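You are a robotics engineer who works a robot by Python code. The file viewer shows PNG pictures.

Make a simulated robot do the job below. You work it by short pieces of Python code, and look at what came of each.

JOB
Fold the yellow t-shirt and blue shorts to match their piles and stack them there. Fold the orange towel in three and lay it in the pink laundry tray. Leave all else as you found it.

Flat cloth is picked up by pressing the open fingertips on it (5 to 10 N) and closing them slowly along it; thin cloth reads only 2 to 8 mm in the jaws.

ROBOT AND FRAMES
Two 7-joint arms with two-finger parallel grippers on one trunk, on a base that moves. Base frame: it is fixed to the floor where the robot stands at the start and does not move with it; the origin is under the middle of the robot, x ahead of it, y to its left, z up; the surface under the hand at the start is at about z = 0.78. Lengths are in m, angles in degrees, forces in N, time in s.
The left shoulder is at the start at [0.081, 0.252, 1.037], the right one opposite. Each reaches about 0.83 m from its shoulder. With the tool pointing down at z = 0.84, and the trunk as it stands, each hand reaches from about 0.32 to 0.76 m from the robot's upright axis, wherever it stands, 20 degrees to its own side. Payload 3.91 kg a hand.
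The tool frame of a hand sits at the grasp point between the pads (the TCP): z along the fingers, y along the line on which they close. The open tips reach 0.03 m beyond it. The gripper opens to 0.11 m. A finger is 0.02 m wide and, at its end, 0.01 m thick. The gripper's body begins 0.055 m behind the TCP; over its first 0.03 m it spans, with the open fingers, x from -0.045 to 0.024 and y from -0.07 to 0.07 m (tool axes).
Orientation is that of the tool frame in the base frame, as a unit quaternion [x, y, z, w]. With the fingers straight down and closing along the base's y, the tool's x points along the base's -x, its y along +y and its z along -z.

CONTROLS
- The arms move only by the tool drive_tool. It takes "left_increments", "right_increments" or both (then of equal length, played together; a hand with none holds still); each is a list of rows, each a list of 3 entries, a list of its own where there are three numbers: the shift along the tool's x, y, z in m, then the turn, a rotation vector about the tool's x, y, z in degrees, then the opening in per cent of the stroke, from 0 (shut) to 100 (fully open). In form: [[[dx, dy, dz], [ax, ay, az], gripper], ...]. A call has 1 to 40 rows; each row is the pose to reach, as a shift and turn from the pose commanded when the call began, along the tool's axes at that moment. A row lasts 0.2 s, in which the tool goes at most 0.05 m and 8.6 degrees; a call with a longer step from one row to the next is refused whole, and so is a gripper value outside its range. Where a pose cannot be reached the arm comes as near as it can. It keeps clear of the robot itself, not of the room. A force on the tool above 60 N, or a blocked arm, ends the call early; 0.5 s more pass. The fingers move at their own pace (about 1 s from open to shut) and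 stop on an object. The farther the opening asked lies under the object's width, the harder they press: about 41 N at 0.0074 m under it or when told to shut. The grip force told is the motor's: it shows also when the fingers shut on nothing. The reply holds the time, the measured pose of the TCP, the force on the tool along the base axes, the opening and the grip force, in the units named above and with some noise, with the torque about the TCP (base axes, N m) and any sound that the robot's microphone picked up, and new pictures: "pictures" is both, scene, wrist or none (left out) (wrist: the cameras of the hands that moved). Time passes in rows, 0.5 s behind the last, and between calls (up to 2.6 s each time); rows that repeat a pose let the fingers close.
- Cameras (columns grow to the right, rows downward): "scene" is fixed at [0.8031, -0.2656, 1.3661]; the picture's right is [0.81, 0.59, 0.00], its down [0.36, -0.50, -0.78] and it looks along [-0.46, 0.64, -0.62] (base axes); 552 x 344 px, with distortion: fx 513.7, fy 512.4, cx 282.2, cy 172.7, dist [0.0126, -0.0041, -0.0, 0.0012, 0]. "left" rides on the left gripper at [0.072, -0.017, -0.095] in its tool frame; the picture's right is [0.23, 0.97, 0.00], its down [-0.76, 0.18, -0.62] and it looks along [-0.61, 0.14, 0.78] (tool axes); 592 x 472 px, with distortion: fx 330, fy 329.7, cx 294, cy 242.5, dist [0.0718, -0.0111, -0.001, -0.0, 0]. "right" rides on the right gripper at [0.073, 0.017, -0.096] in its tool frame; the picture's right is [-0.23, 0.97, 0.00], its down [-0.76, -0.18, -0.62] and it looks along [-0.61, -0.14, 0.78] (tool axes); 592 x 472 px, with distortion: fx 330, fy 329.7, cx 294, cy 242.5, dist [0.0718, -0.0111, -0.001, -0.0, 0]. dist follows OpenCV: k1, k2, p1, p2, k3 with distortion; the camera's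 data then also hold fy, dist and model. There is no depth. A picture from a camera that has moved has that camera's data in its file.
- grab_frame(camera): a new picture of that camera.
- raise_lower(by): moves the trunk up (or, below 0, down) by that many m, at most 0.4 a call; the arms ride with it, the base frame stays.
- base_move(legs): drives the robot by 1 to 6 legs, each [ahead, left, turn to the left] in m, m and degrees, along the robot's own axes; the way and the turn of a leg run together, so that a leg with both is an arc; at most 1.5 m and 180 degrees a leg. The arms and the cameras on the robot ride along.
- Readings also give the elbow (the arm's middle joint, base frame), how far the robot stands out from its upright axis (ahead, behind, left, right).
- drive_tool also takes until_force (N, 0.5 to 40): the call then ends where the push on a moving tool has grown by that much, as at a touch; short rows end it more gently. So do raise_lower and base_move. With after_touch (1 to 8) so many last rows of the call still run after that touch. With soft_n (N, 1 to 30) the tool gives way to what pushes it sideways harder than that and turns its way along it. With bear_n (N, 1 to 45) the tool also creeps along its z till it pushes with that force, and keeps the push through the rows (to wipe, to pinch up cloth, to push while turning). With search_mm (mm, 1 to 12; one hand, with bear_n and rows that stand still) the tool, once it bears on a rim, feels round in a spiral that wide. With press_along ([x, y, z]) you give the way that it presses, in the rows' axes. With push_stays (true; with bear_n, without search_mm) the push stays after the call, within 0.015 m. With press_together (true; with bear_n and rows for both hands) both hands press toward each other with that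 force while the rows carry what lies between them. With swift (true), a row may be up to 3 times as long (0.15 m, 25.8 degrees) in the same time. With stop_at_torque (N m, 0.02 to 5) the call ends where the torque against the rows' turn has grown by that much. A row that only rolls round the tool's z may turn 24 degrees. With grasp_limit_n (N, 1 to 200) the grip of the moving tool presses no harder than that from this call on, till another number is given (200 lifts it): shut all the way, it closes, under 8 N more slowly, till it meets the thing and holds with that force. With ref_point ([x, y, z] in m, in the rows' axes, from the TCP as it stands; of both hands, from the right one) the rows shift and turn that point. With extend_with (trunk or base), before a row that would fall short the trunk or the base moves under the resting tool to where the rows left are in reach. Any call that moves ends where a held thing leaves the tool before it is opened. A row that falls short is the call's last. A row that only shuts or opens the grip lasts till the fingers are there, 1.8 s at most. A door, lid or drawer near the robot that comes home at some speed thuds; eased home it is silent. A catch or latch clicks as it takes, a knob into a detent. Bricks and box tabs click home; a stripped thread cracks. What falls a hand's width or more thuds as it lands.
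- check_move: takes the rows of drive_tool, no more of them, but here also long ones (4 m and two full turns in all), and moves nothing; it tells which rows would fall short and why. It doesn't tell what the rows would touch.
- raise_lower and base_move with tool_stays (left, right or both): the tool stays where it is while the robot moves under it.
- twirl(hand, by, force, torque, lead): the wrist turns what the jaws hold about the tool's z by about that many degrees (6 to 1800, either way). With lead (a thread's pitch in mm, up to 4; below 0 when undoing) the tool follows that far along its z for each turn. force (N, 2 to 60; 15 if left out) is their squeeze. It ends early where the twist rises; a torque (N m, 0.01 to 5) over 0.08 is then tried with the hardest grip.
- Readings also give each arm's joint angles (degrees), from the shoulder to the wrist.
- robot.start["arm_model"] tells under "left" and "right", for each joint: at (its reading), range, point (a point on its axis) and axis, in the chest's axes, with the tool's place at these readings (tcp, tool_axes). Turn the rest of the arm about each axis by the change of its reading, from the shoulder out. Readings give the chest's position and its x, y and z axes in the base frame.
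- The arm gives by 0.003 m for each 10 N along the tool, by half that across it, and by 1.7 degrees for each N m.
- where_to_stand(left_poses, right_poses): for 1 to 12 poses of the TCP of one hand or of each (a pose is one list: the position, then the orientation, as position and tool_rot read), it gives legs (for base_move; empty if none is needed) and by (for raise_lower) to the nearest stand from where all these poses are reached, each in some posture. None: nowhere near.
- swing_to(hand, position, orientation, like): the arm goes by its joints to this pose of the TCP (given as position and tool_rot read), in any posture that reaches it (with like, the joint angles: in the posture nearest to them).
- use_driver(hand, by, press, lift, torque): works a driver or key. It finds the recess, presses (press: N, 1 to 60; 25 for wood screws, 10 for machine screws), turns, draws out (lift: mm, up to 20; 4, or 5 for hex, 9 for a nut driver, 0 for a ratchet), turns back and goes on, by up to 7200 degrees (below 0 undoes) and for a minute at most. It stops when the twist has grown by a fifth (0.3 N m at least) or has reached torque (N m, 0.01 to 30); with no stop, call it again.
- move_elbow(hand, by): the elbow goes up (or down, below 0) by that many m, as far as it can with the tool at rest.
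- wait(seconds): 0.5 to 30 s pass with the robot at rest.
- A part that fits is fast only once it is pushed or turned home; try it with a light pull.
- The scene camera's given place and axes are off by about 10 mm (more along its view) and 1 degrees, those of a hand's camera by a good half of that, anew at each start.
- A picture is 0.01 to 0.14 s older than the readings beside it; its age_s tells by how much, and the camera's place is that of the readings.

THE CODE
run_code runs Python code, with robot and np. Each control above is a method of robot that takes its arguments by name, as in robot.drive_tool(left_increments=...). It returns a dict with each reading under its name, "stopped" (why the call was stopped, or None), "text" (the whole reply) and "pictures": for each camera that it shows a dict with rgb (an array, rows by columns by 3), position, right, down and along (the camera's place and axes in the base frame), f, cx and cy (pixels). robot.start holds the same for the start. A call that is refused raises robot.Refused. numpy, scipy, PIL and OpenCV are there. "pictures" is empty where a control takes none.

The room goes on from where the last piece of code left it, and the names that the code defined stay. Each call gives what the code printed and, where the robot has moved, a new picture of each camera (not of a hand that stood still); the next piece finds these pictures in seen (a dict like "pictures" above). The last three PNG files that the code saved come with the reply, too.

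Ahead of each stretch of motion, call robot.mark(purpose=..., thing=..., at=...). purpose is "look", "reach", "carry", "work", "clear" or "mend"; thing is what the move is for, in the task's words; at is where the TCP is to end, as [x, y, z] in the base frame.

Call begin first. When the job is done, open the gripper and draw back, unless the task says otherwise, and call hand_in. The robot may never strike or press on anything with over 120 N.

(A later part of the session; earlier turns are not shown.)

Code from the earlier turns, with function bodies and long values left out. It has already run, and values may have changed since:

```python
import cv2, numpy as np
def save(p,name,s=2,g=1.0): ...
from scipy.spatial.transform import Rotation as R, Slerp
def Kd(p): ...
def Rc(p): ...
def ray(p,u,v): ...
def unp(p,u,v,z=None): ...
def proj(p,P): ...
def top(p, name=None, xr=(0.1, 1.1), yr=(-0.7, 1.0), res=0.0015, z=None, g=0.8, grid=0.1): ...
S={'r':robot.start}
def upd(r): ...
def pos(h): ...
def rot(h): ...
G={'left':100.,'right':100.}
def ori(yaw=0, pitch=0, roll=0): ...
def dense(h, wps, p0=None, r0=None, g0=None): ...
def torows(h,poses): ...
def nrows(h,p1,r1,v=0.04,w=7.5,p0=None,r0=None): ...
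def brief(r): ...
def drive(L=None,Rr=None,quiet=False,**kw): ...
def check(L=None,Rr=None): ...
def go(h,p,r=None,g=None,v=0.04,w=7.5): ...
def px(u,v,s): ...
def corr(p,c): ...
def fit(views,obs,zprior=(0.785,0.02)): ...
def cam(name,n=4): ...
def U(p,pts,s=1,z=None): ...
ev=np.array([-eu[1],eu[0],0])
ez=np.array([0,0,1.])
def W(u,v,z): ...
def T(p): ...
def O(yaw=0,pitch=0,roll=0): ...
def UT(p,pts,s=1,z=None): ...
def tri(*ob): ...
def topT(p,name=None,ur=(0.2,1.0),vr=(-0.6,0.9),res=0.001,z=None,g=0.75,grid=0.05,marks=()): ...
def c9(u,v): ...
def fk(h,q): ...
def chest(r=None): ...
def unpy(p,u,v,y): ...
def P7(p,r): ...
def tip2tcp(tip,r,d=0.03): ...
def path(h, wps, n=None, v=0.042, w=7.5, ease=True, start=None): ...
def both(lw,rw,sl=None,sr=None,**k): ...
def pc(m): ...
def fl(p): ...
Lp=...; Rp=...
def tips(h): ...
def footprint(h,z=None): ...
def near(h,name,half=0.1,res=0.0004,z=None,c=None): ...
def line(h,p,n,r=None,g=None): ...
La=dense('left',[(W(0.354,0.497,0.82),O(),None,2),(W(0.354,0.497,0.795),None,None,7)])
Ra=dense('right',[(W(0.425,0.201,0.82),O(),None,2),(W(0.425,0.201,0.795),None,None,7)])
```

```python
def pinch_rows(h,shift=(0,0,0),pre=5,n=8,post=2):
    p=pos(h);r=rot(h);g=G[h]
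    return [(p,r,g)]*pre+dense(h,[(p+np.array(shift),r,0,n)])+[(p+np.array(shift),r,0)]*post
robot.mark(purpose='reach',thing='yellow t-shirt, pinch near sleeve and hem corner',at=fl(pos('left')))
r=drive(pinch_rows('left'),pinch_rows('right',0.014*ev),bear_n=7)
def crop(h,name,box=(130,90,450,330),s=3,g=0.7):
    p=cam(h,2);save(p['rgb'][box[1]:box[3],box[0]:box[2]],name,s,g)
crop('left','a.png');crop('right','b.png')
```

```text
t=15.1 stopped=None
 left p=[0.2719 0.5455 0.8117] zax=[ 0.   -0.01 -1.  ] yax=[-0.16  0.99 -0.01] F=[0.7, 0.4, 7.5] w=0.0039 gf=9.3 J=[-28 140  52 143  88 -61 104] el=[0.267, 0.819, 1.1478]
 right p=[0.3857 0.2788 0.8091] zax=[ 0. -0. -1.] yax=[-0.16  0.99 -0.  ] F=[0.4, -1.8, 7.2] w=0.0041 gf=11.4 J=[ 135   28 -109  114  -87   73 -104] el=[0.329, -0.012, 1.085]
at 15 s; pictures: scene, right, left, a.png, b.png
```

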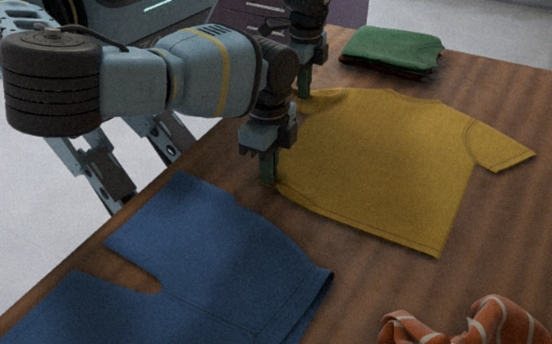

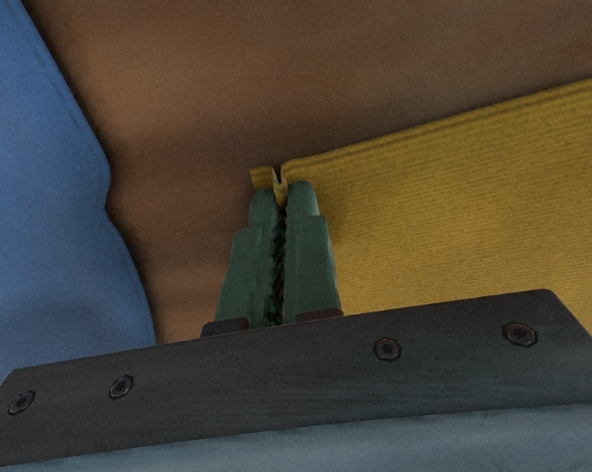

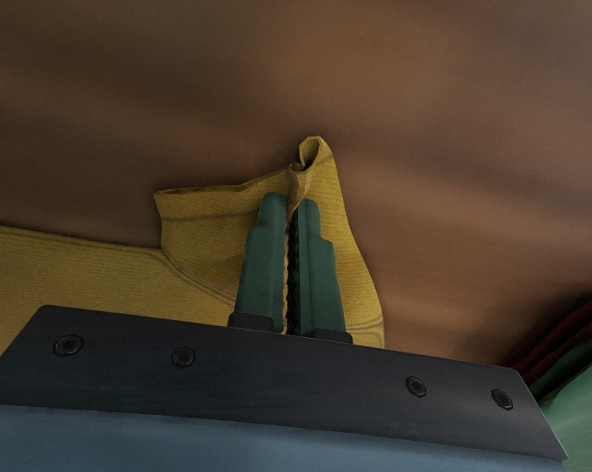

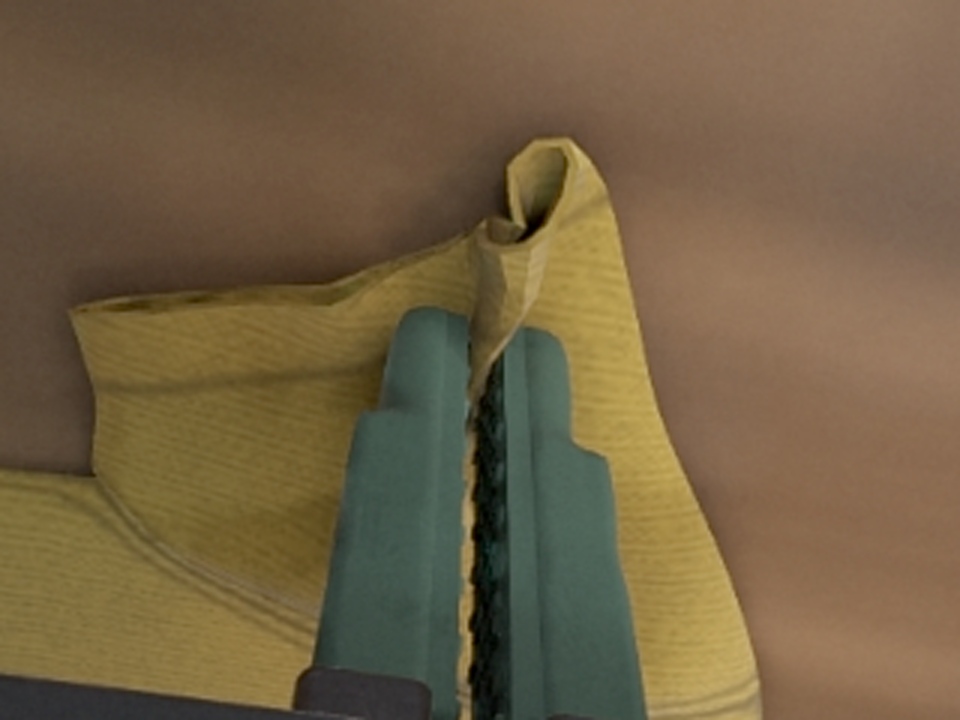

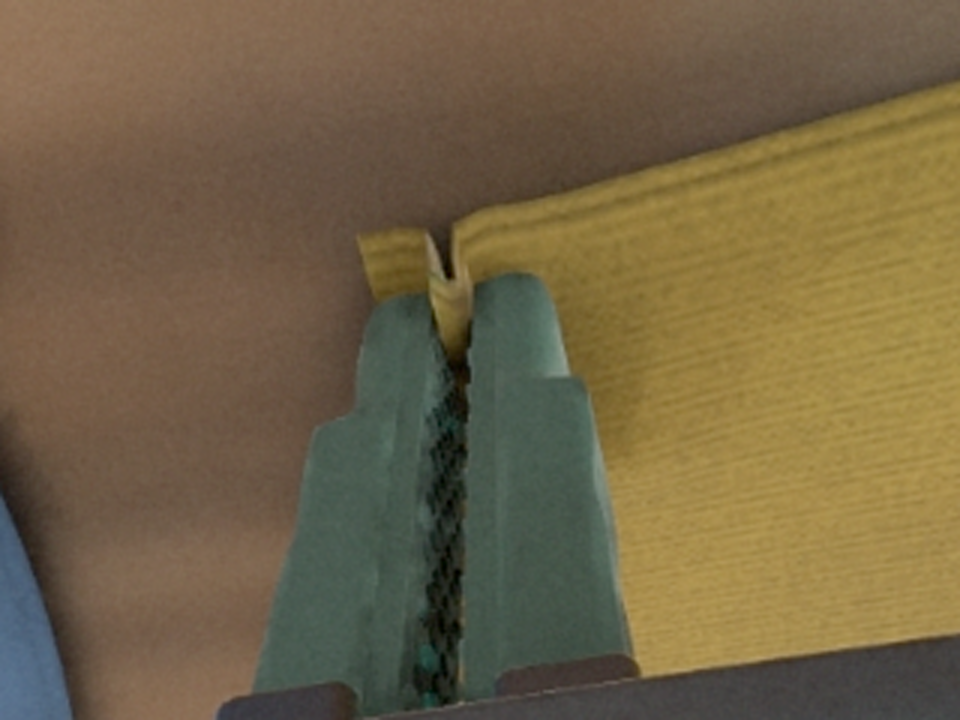

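```python
ZT=0.781
c=cam('scene')
topT(c,'a.png',ur=(0.28,0.9),vr=(0.1,0.7),res=0.0007,grid=0.02,z=0.777,marks=[T(pos('left'))[:2],T(pos('right'))[:2]]);
```

```text
at 15 s; pictures: a.png
```

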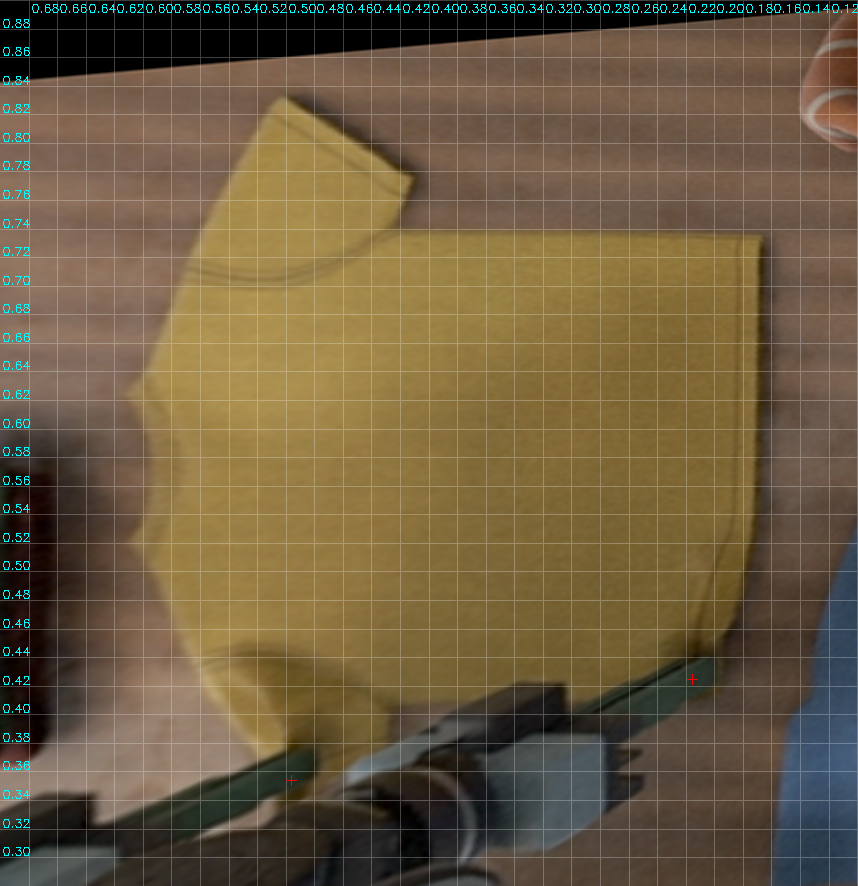

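```python
ZG={'left':0.812,'right':0.8095}   # TCP height with the tips on the cloth
def tip(h): return pos(h)+rot(h).apply([0,0,0.03])
def arc(h,end,hgt,r1=None,n=14,g=0,start=None):
    # tip from where it is to end (base frame) on an elliptic arc
    p0,r0=(tip(h),rot(h)) if start is None else start
    r1=r0 if r1 is None else r1;sl=Slerp([0,1],R.concatenate([r0,r1]));out=[]
    for i in range(1,n+1):
        x=i/n;x=0.6*x+0.4*(3*x*x-2*x**3);th=np.pi*x;s=(1-np.cos(th))/2
        p=p0+(np.array(end)-p0)*s+ez*hgt*np.sin(th);r=sl(x)
        out.append((tip2tcp(p,r),r,g))
    return out
Lp=arc('left',W(0.602,0.497,0.798),0.108,O(0,-3));Rp=arc('right',W(0.535,0.213,0.798),0.043,O(0,-25))
rr=check(Lp,Rp)
if 'every row' in rr['text']:
    robot.mark(purpose='work',thing='yellow t-shirt, fold near side in',at=fl(Lp[-1][0]))
    r=drive(Lp,Rp)
    c=cam('scene');save(c['rgb'][40:290,200:552],'a.png',4,0.7)
    crop('left','b.png',(0,0,592,360),2);crop('right','c.png',(0,0,592,360),2)
```

```text
every row is in reach
t=18.4 stopped=None
 left p=[0.518  0.5857 0.8249] zax=[-0.05 -0.01 -1.  ] yax=[-0.15  0.99 -0.  ] F=[-0.2, -1.5, 0.7] w=0.0039 gf=9.8 J=[-42 146  64  87 106 -75  56] el=[0.3061, 0.786, 1.0971]
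 right p=[0.5086 0.2958 0.8215] zax=[-0.42 -0.06 -0.9 ] yax=[-0.15  0.99  0.01] F=[-0.5, 2.1, -0.5] w=0.0041 gf=10.5 J=[ 126    7 -104   54  -64  100 -143] el=[0.3581, 0.108, 1.0419]
at 19 s; pictures: scene, right, left, a.png, b.png, c.png
```

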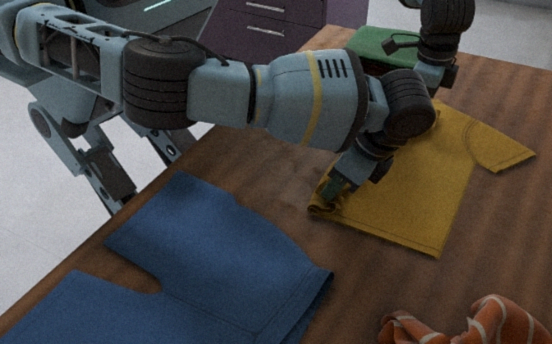

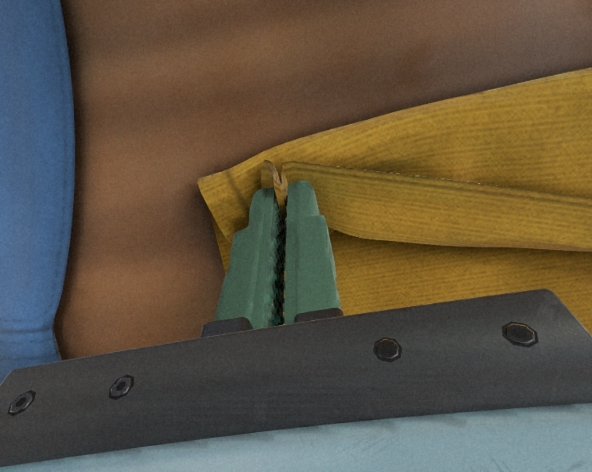

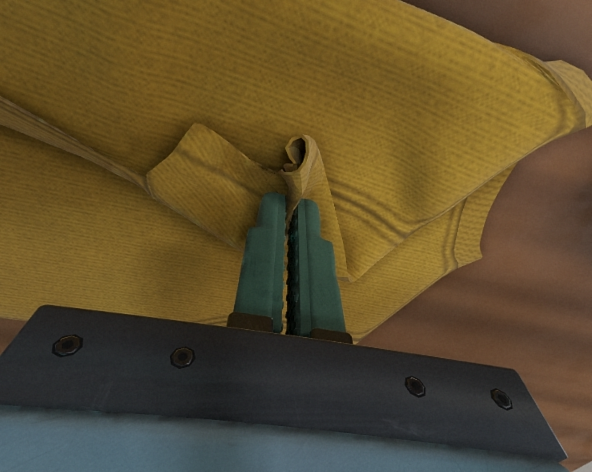

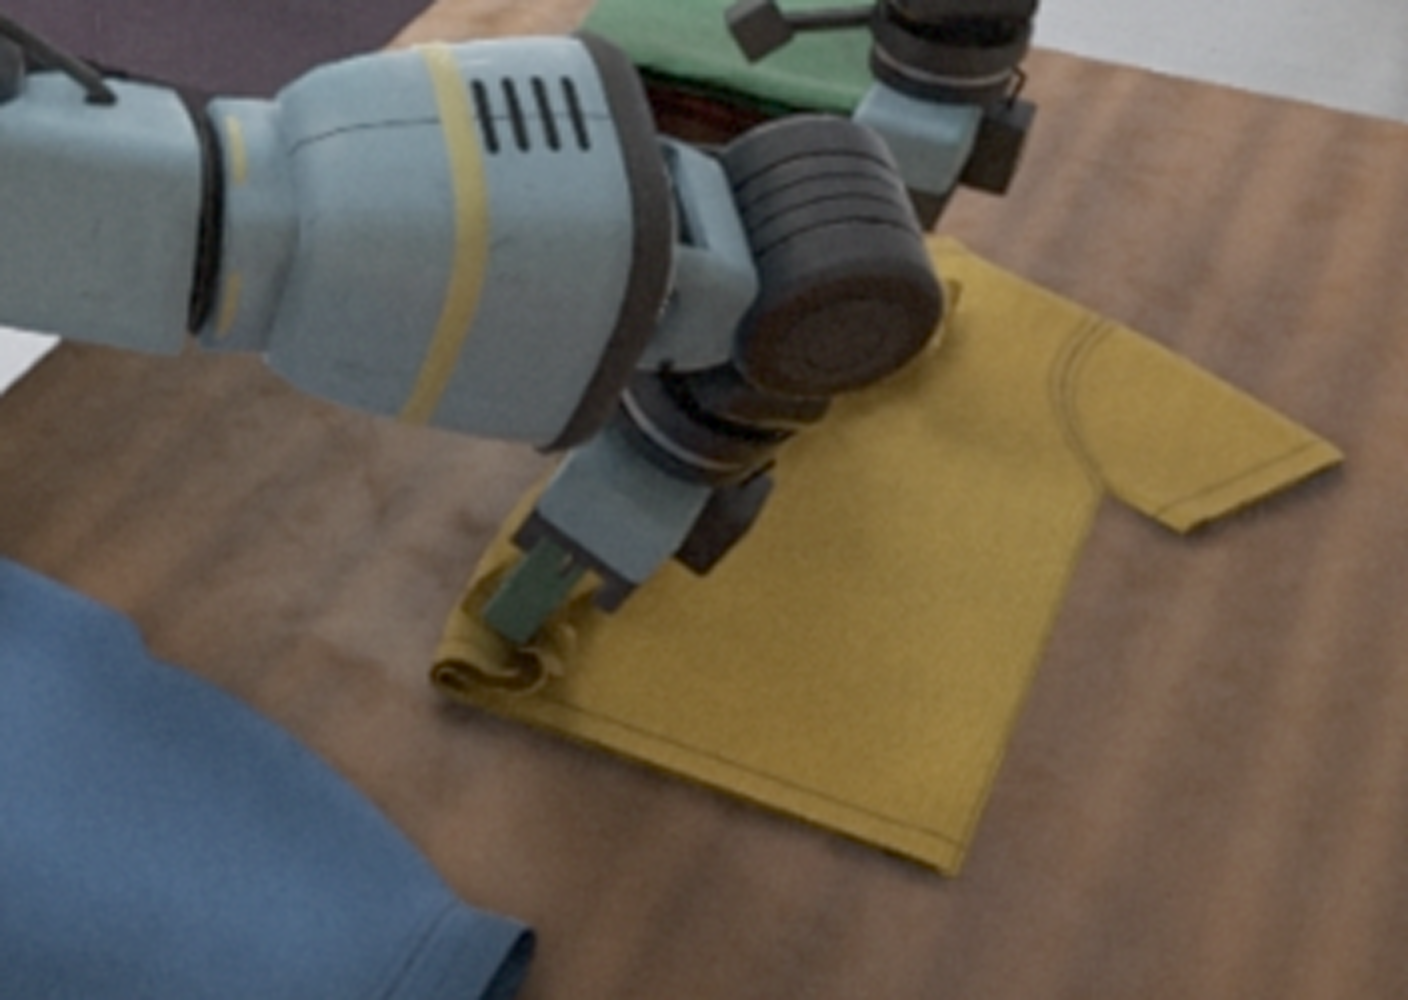

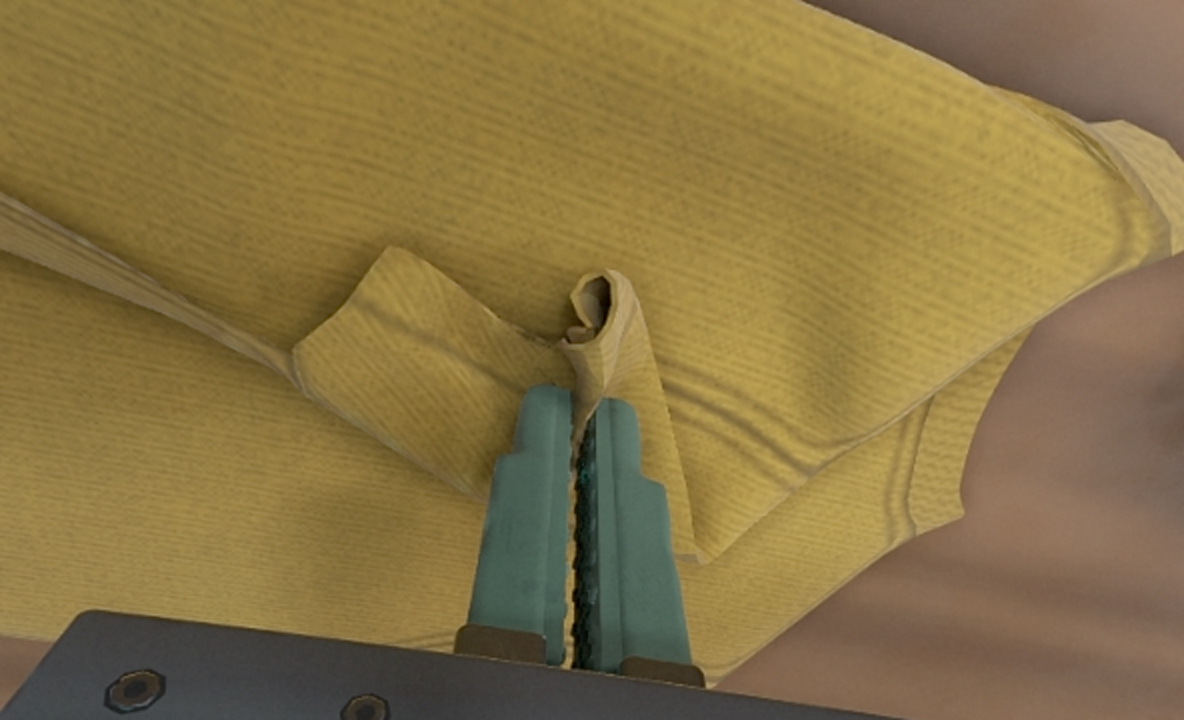

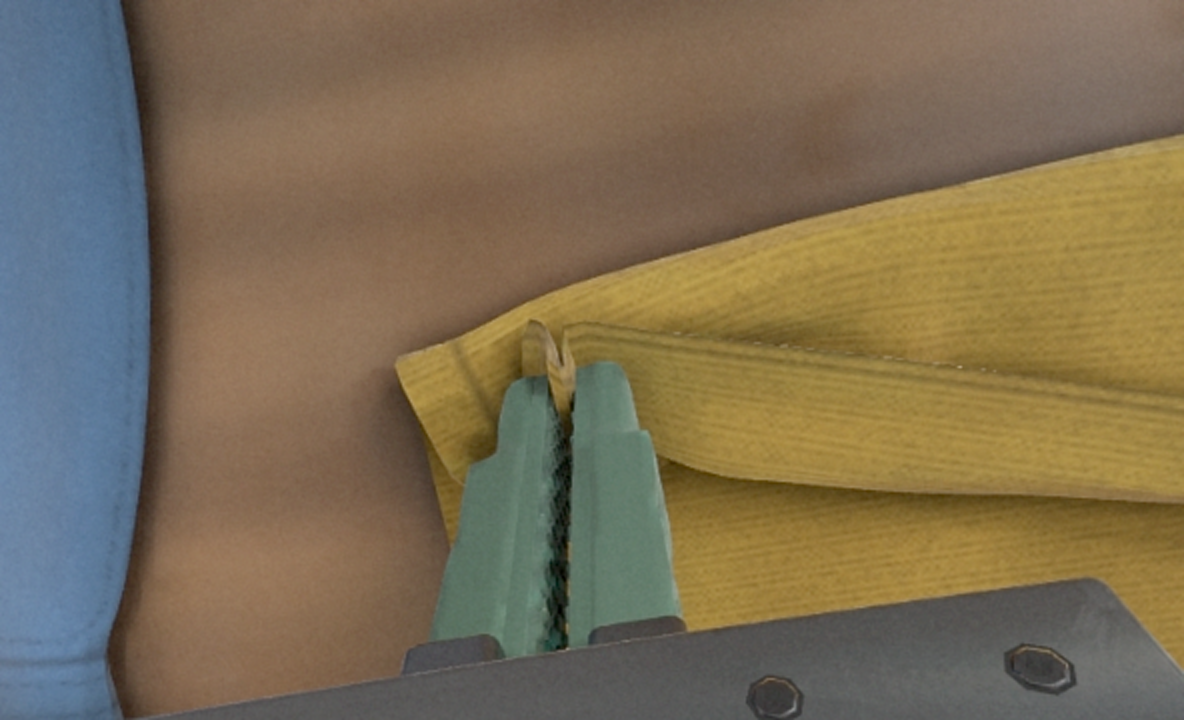

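```python
topT(cam('left'),'a.png',ur=(0.42,0.76),vr=(0.3,0.66),res=0.0005,grid=0.02,z=0.79,marks=footprint('left'));
topT(cam('right'),'b.png',ur=(0.42,0.76),vr=(0.1,0.46),res=0.0005,grid=0.02,z=0.79,marks=footprint('right'));
```

```text
at 19 s; pictures: a.png, b.png
```

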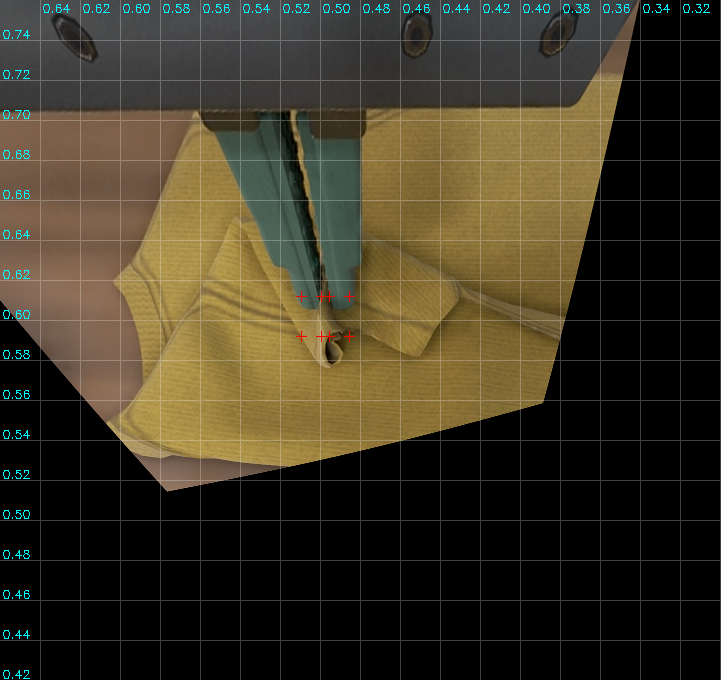

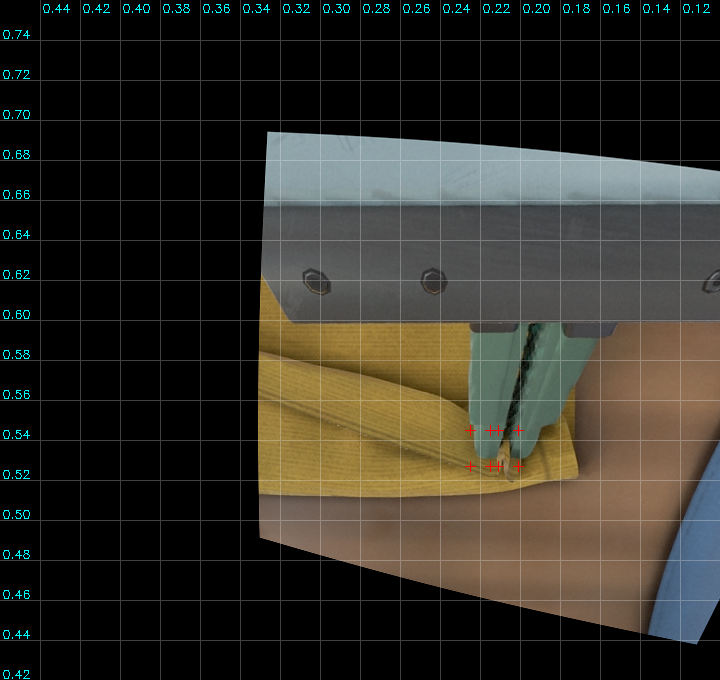

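```python
def tp(u,v,z,o,g=None): return (tip2tcp(W(u,v,z),o),o,g)
for pl,pr in[(-20,-35),(-30,-42),(-40,-48)]:
    La,Ra=both([tp(0.52,0.497,0.875,O()),tp(0.41,0.497,0.86,O())],[tp(0.48,0.213,0.83,O(0,-12)),tp(0.44,0.213,0.805,O(0,-5))],v=0.03)
    Lb,Rb=both([tp(0.465,0.497,0.885,O(0,pl*.6)),tp(0.545,0.497,0.81,O(0,pl))],[tp(0.47,0.213,0.83,O(0,pr*.7)),tp(0.50,0.213,0.815,O(0,pr))],sl=La[-1],sr=Ra[-1],v=0.03)
    print(pl,pr,len(La),len(Lb));check(La+Lb,Ra+Rb)
```

```text
-20 -35 8 7
every row is in reach
-30 -42 8 7
left hand would fall short: row 15 (row 15: joint 2 at its end (1 is at the shoulder); short by 0.01 m and 1.0 degrees; another posture of the arm reaches the last pose; with extend_with the robot looks for a place from which the rows are in reach)
-40 -48 8 8
left hand would fall short: row 15, 16 (row 15: joint 2 at its end (1 is at the shoulder); short by 0.019 m and 2.0 degrees; another posture of the arm reaches the last pose; with extend_with the robot looks for a place from which the rows are in reach)
at 19 s; pictures: scene
```

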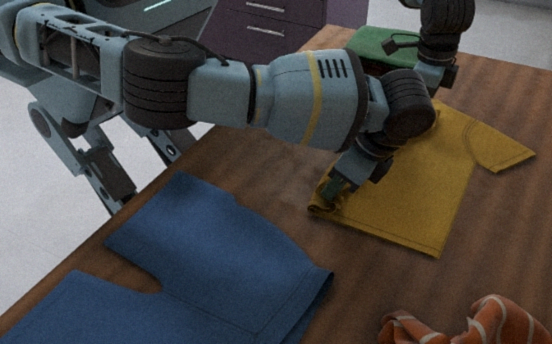

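```python
pl,pr=-25,-48
La,Ra=both([tp(0.52,0.497,0.875,O()),tp(0.41,0.497,0.86,O())],[tp(0.48,0.213,0.83,O(0,-12)),tp(0.44,0.213,0.805,O(0,-5))],v=0.03)
Lb,Rb=both([tp(0.465,0.497,0.882,O(0,pl*.6)),tp(0.525,0.497,0.835,O(0,pl))],[tp(0.465,0.213,0.825,O(0,pr*.7)),tp(0.49,0.213,0.822,O(0,pr))],sl=La[-1],sr=Ra[-1],v=0.03)
rr=check(La+Lb,Ra+Rb)
if 'every row' in rr['text']:
    robot.mark(purpose='mend',thing='yellow t-shirt, near side fold lay too far in',at=fl(Lb[-1][0]))
    r=drive(La+Lb,Ra+Rb)
    c=cam('scene');save(c['rgb'][40:290,200:552],'a.png',4,0.7)
    topT(cam('left'),'b.png',ur=(0.42,0.76),vr=(0.3,0.66),res=0.0005,grid=0.02,z=0.788,marks=footprint('left'));
    topT(cam('right'),'c.png',ur=(0.38,0.66),vr=(0.1,0.46),res=0.0005,grid=0.02,z=0.788,marks=footprint('right'));
```

```text
every row is in reach
t=22.2 stopped=None
 left p=[0.4534 0.5744 0.8622] zax=[-0.42 -0.06 -0.91] yax=[-0.16  0.99  0.01] F=[0.0, -0.7, -1.3] w=0.0039 gf=9.4 J=[-41 146  65  85 125 -90  53] el=[0.3059, 0.7832, 1.1042]
 right p=[0.4722 0.2907 0.8424] zax=[-0.73 -0.12 -0.67] yax=[-0.16  0.99 -0.  ] F=[-0.8, 2.2, -2.1] w=0.0041 gf=11.2 J=[ 129   -4 -127   39  -35  116 -152] el=[0.3543, 0.1631, 1.048]
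at 22 s; pictures: scene, right, left, a.png, b.png, c.png
```

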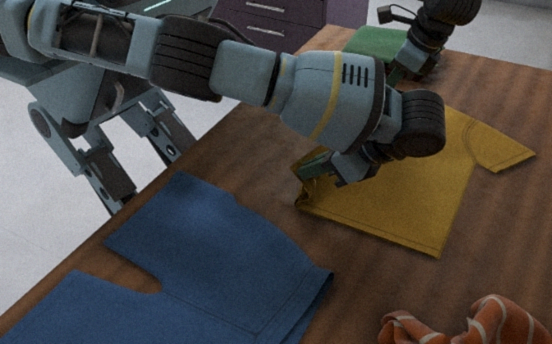

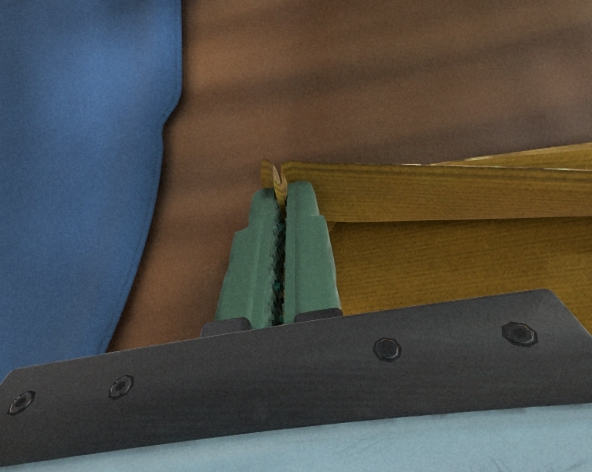

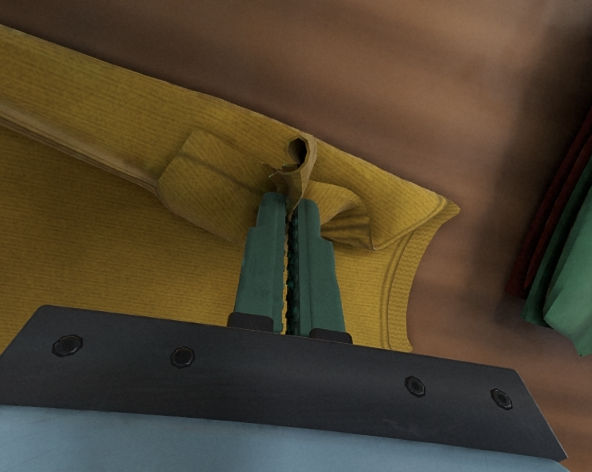

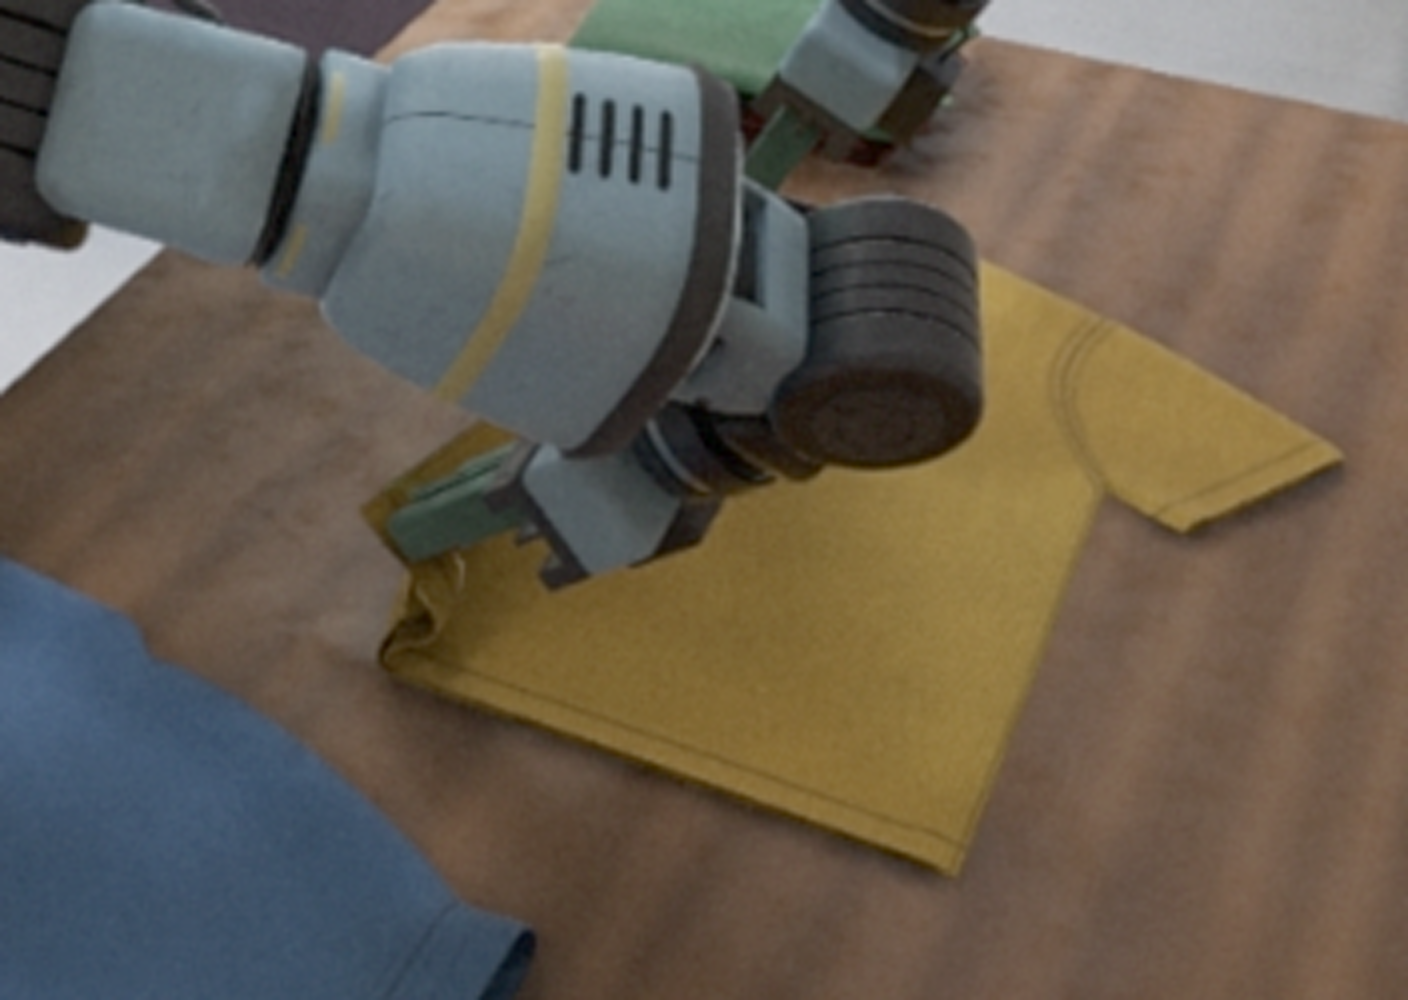

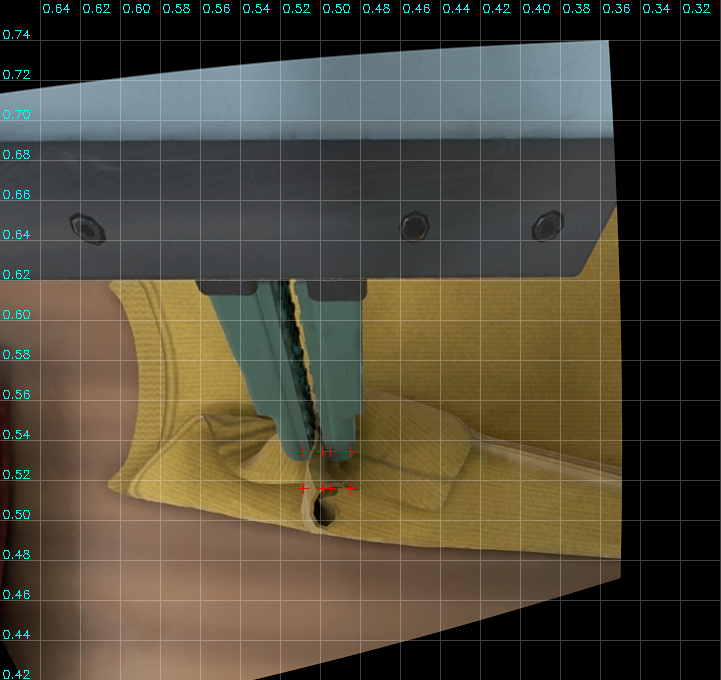

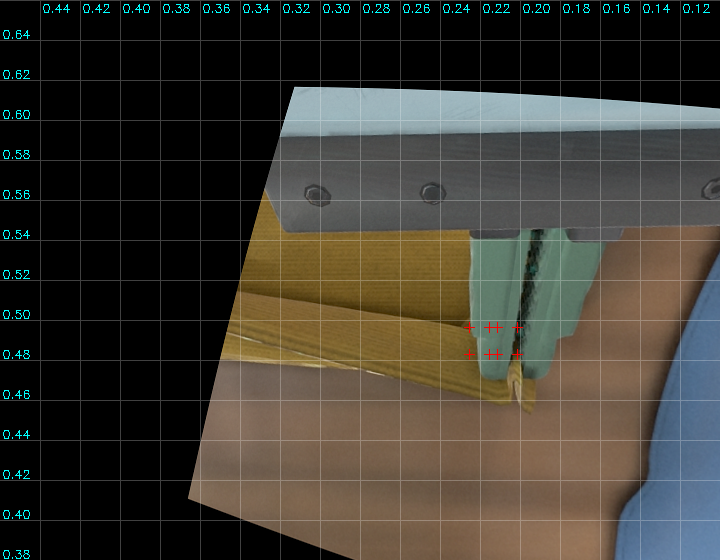

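```python
La=dense('left',[tp(0.548,0.500,0.815,O(0,-24),0)+(3,),tp(0.556,0.500,0.813,O(0,-22),pc(.03))+(3,),tp(0.59,0.50,0.835,O(0,-8),pc(.034))+(3,),tp(0.56,0.53,0.95,O(0,0),pc(.034))+(4,)])
Ra=dense('right',[tp(0.512,0.212,0.812,O(0,-42),0)+(3,),tp(0.522,0.212,0.811,O(0,-39),pc(.03))+(3,),tp(0.56,0.21,0.83,O(0,-25),pc(.036))+(3,),tp(0.56,0.15,0.95,O(0,0),pc(.036))+(4,)])
rr=check(La,Ra)
if 'every row' in rr['text']:
    robot.mark(purpose='clear',thing='yellow t-shirt',at=fl(La[-1][0]))
    r=drive(La,Ra)
    c=cam('scene');save(c['rgb'][40:290,200:552],'a.png',4,0.7)
    topT(c,'b.png',ur=(0.38,0.9),vr=(0.1,0.7),res=0.0007,grid=0.02,z=0.779);
```

```text
every row is in reach
t=25.4 stopped=None
 left p=[0.4706 0.6118 0.9808] zax=[-0. -0. -1.] yax=[-0.16  0.99 -0.  ] F=[0.2, 0.3, -0.2] w=0.0343 gf=0.1 J=[-29 136  75  97 110 -92  60] el=[0.255, 0.8309, 1.15]
 right p=[0.5303 0.2353 0.9802] zax=[ 0.  0. -1.] yax=[-0.16  0.99  0.  ] F=[0.5, 0.0, -0.2] w=0.0366 gf=0.0 J=[ 154   21 -115   77  -60   84 -140] el=[0.308, 0.0221, 1.185]
at 25 s; pictures: scene, right, left, a.png, b.png
```

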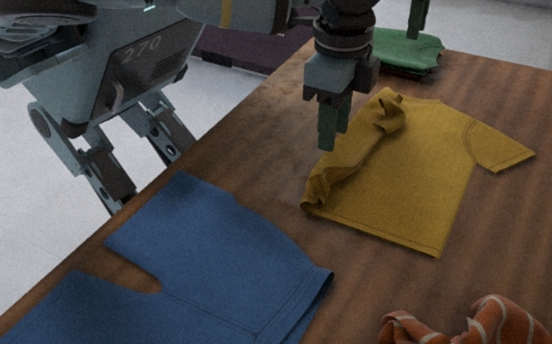

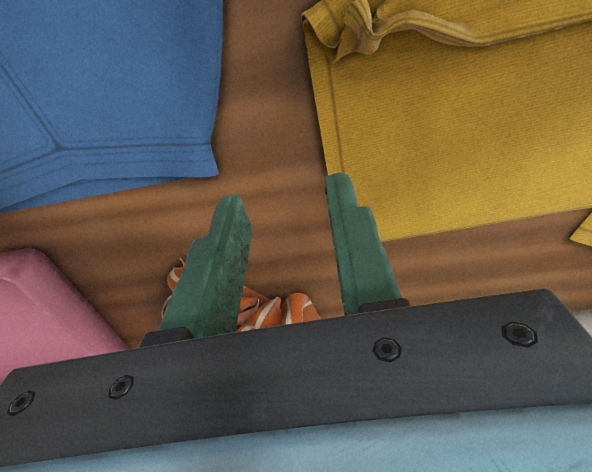

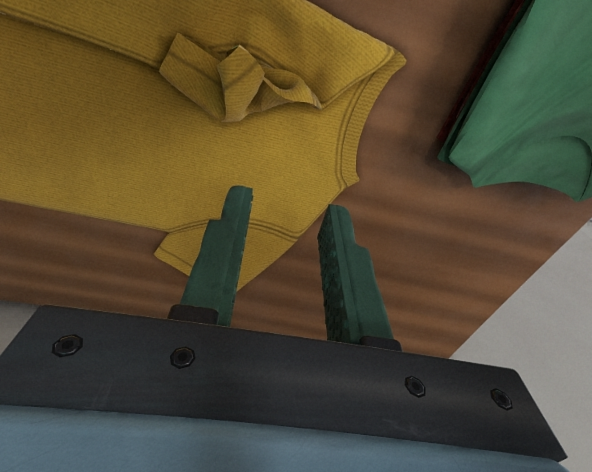

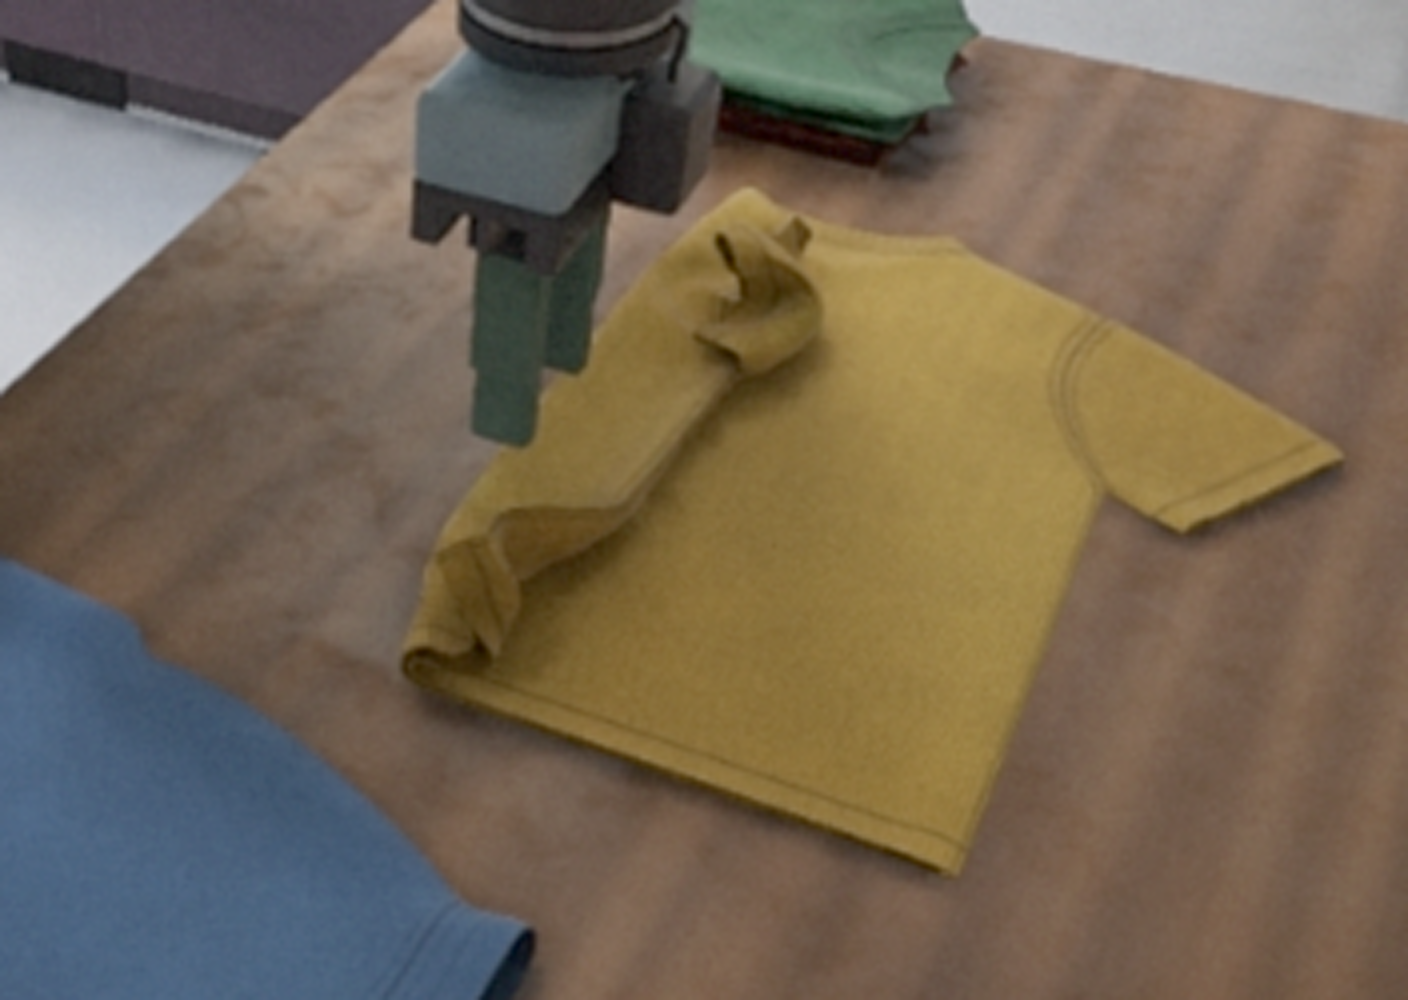

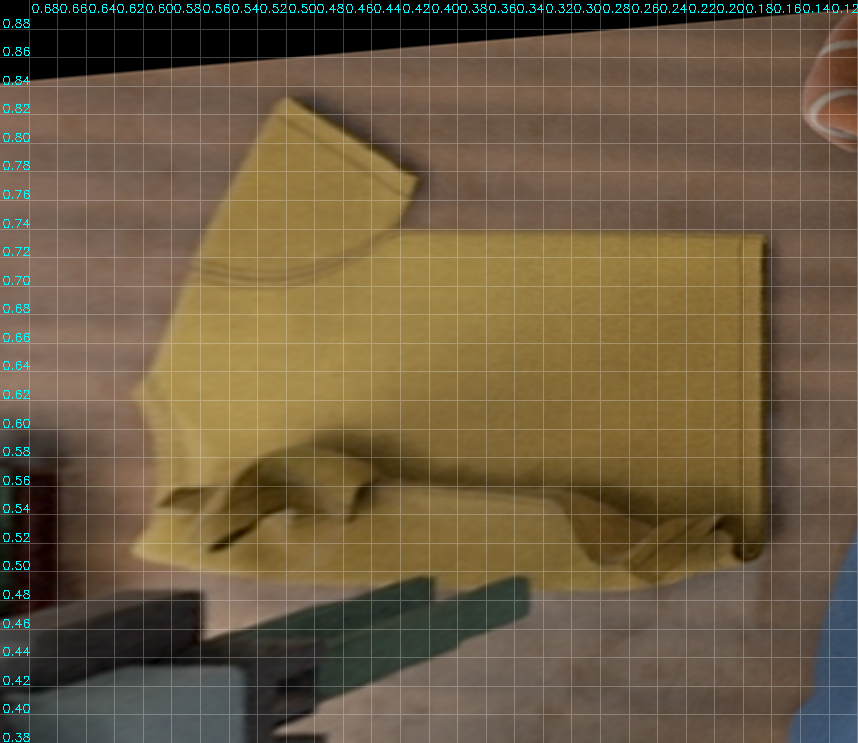

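```python
cl=cam('left',6);cr=cam('right',6);cs=cam('scene',8)
save(cl['rgb'][0:200,120:430],'a.png',4,0.7);save(cr['rgb'][0:130,270:560],'b.png',4,0.7);save(cs['rgb'][70:230,280:450],'c.png',7,0.6)
```

```text
at 25 s; pictures: a.png, b.png, c.png
```

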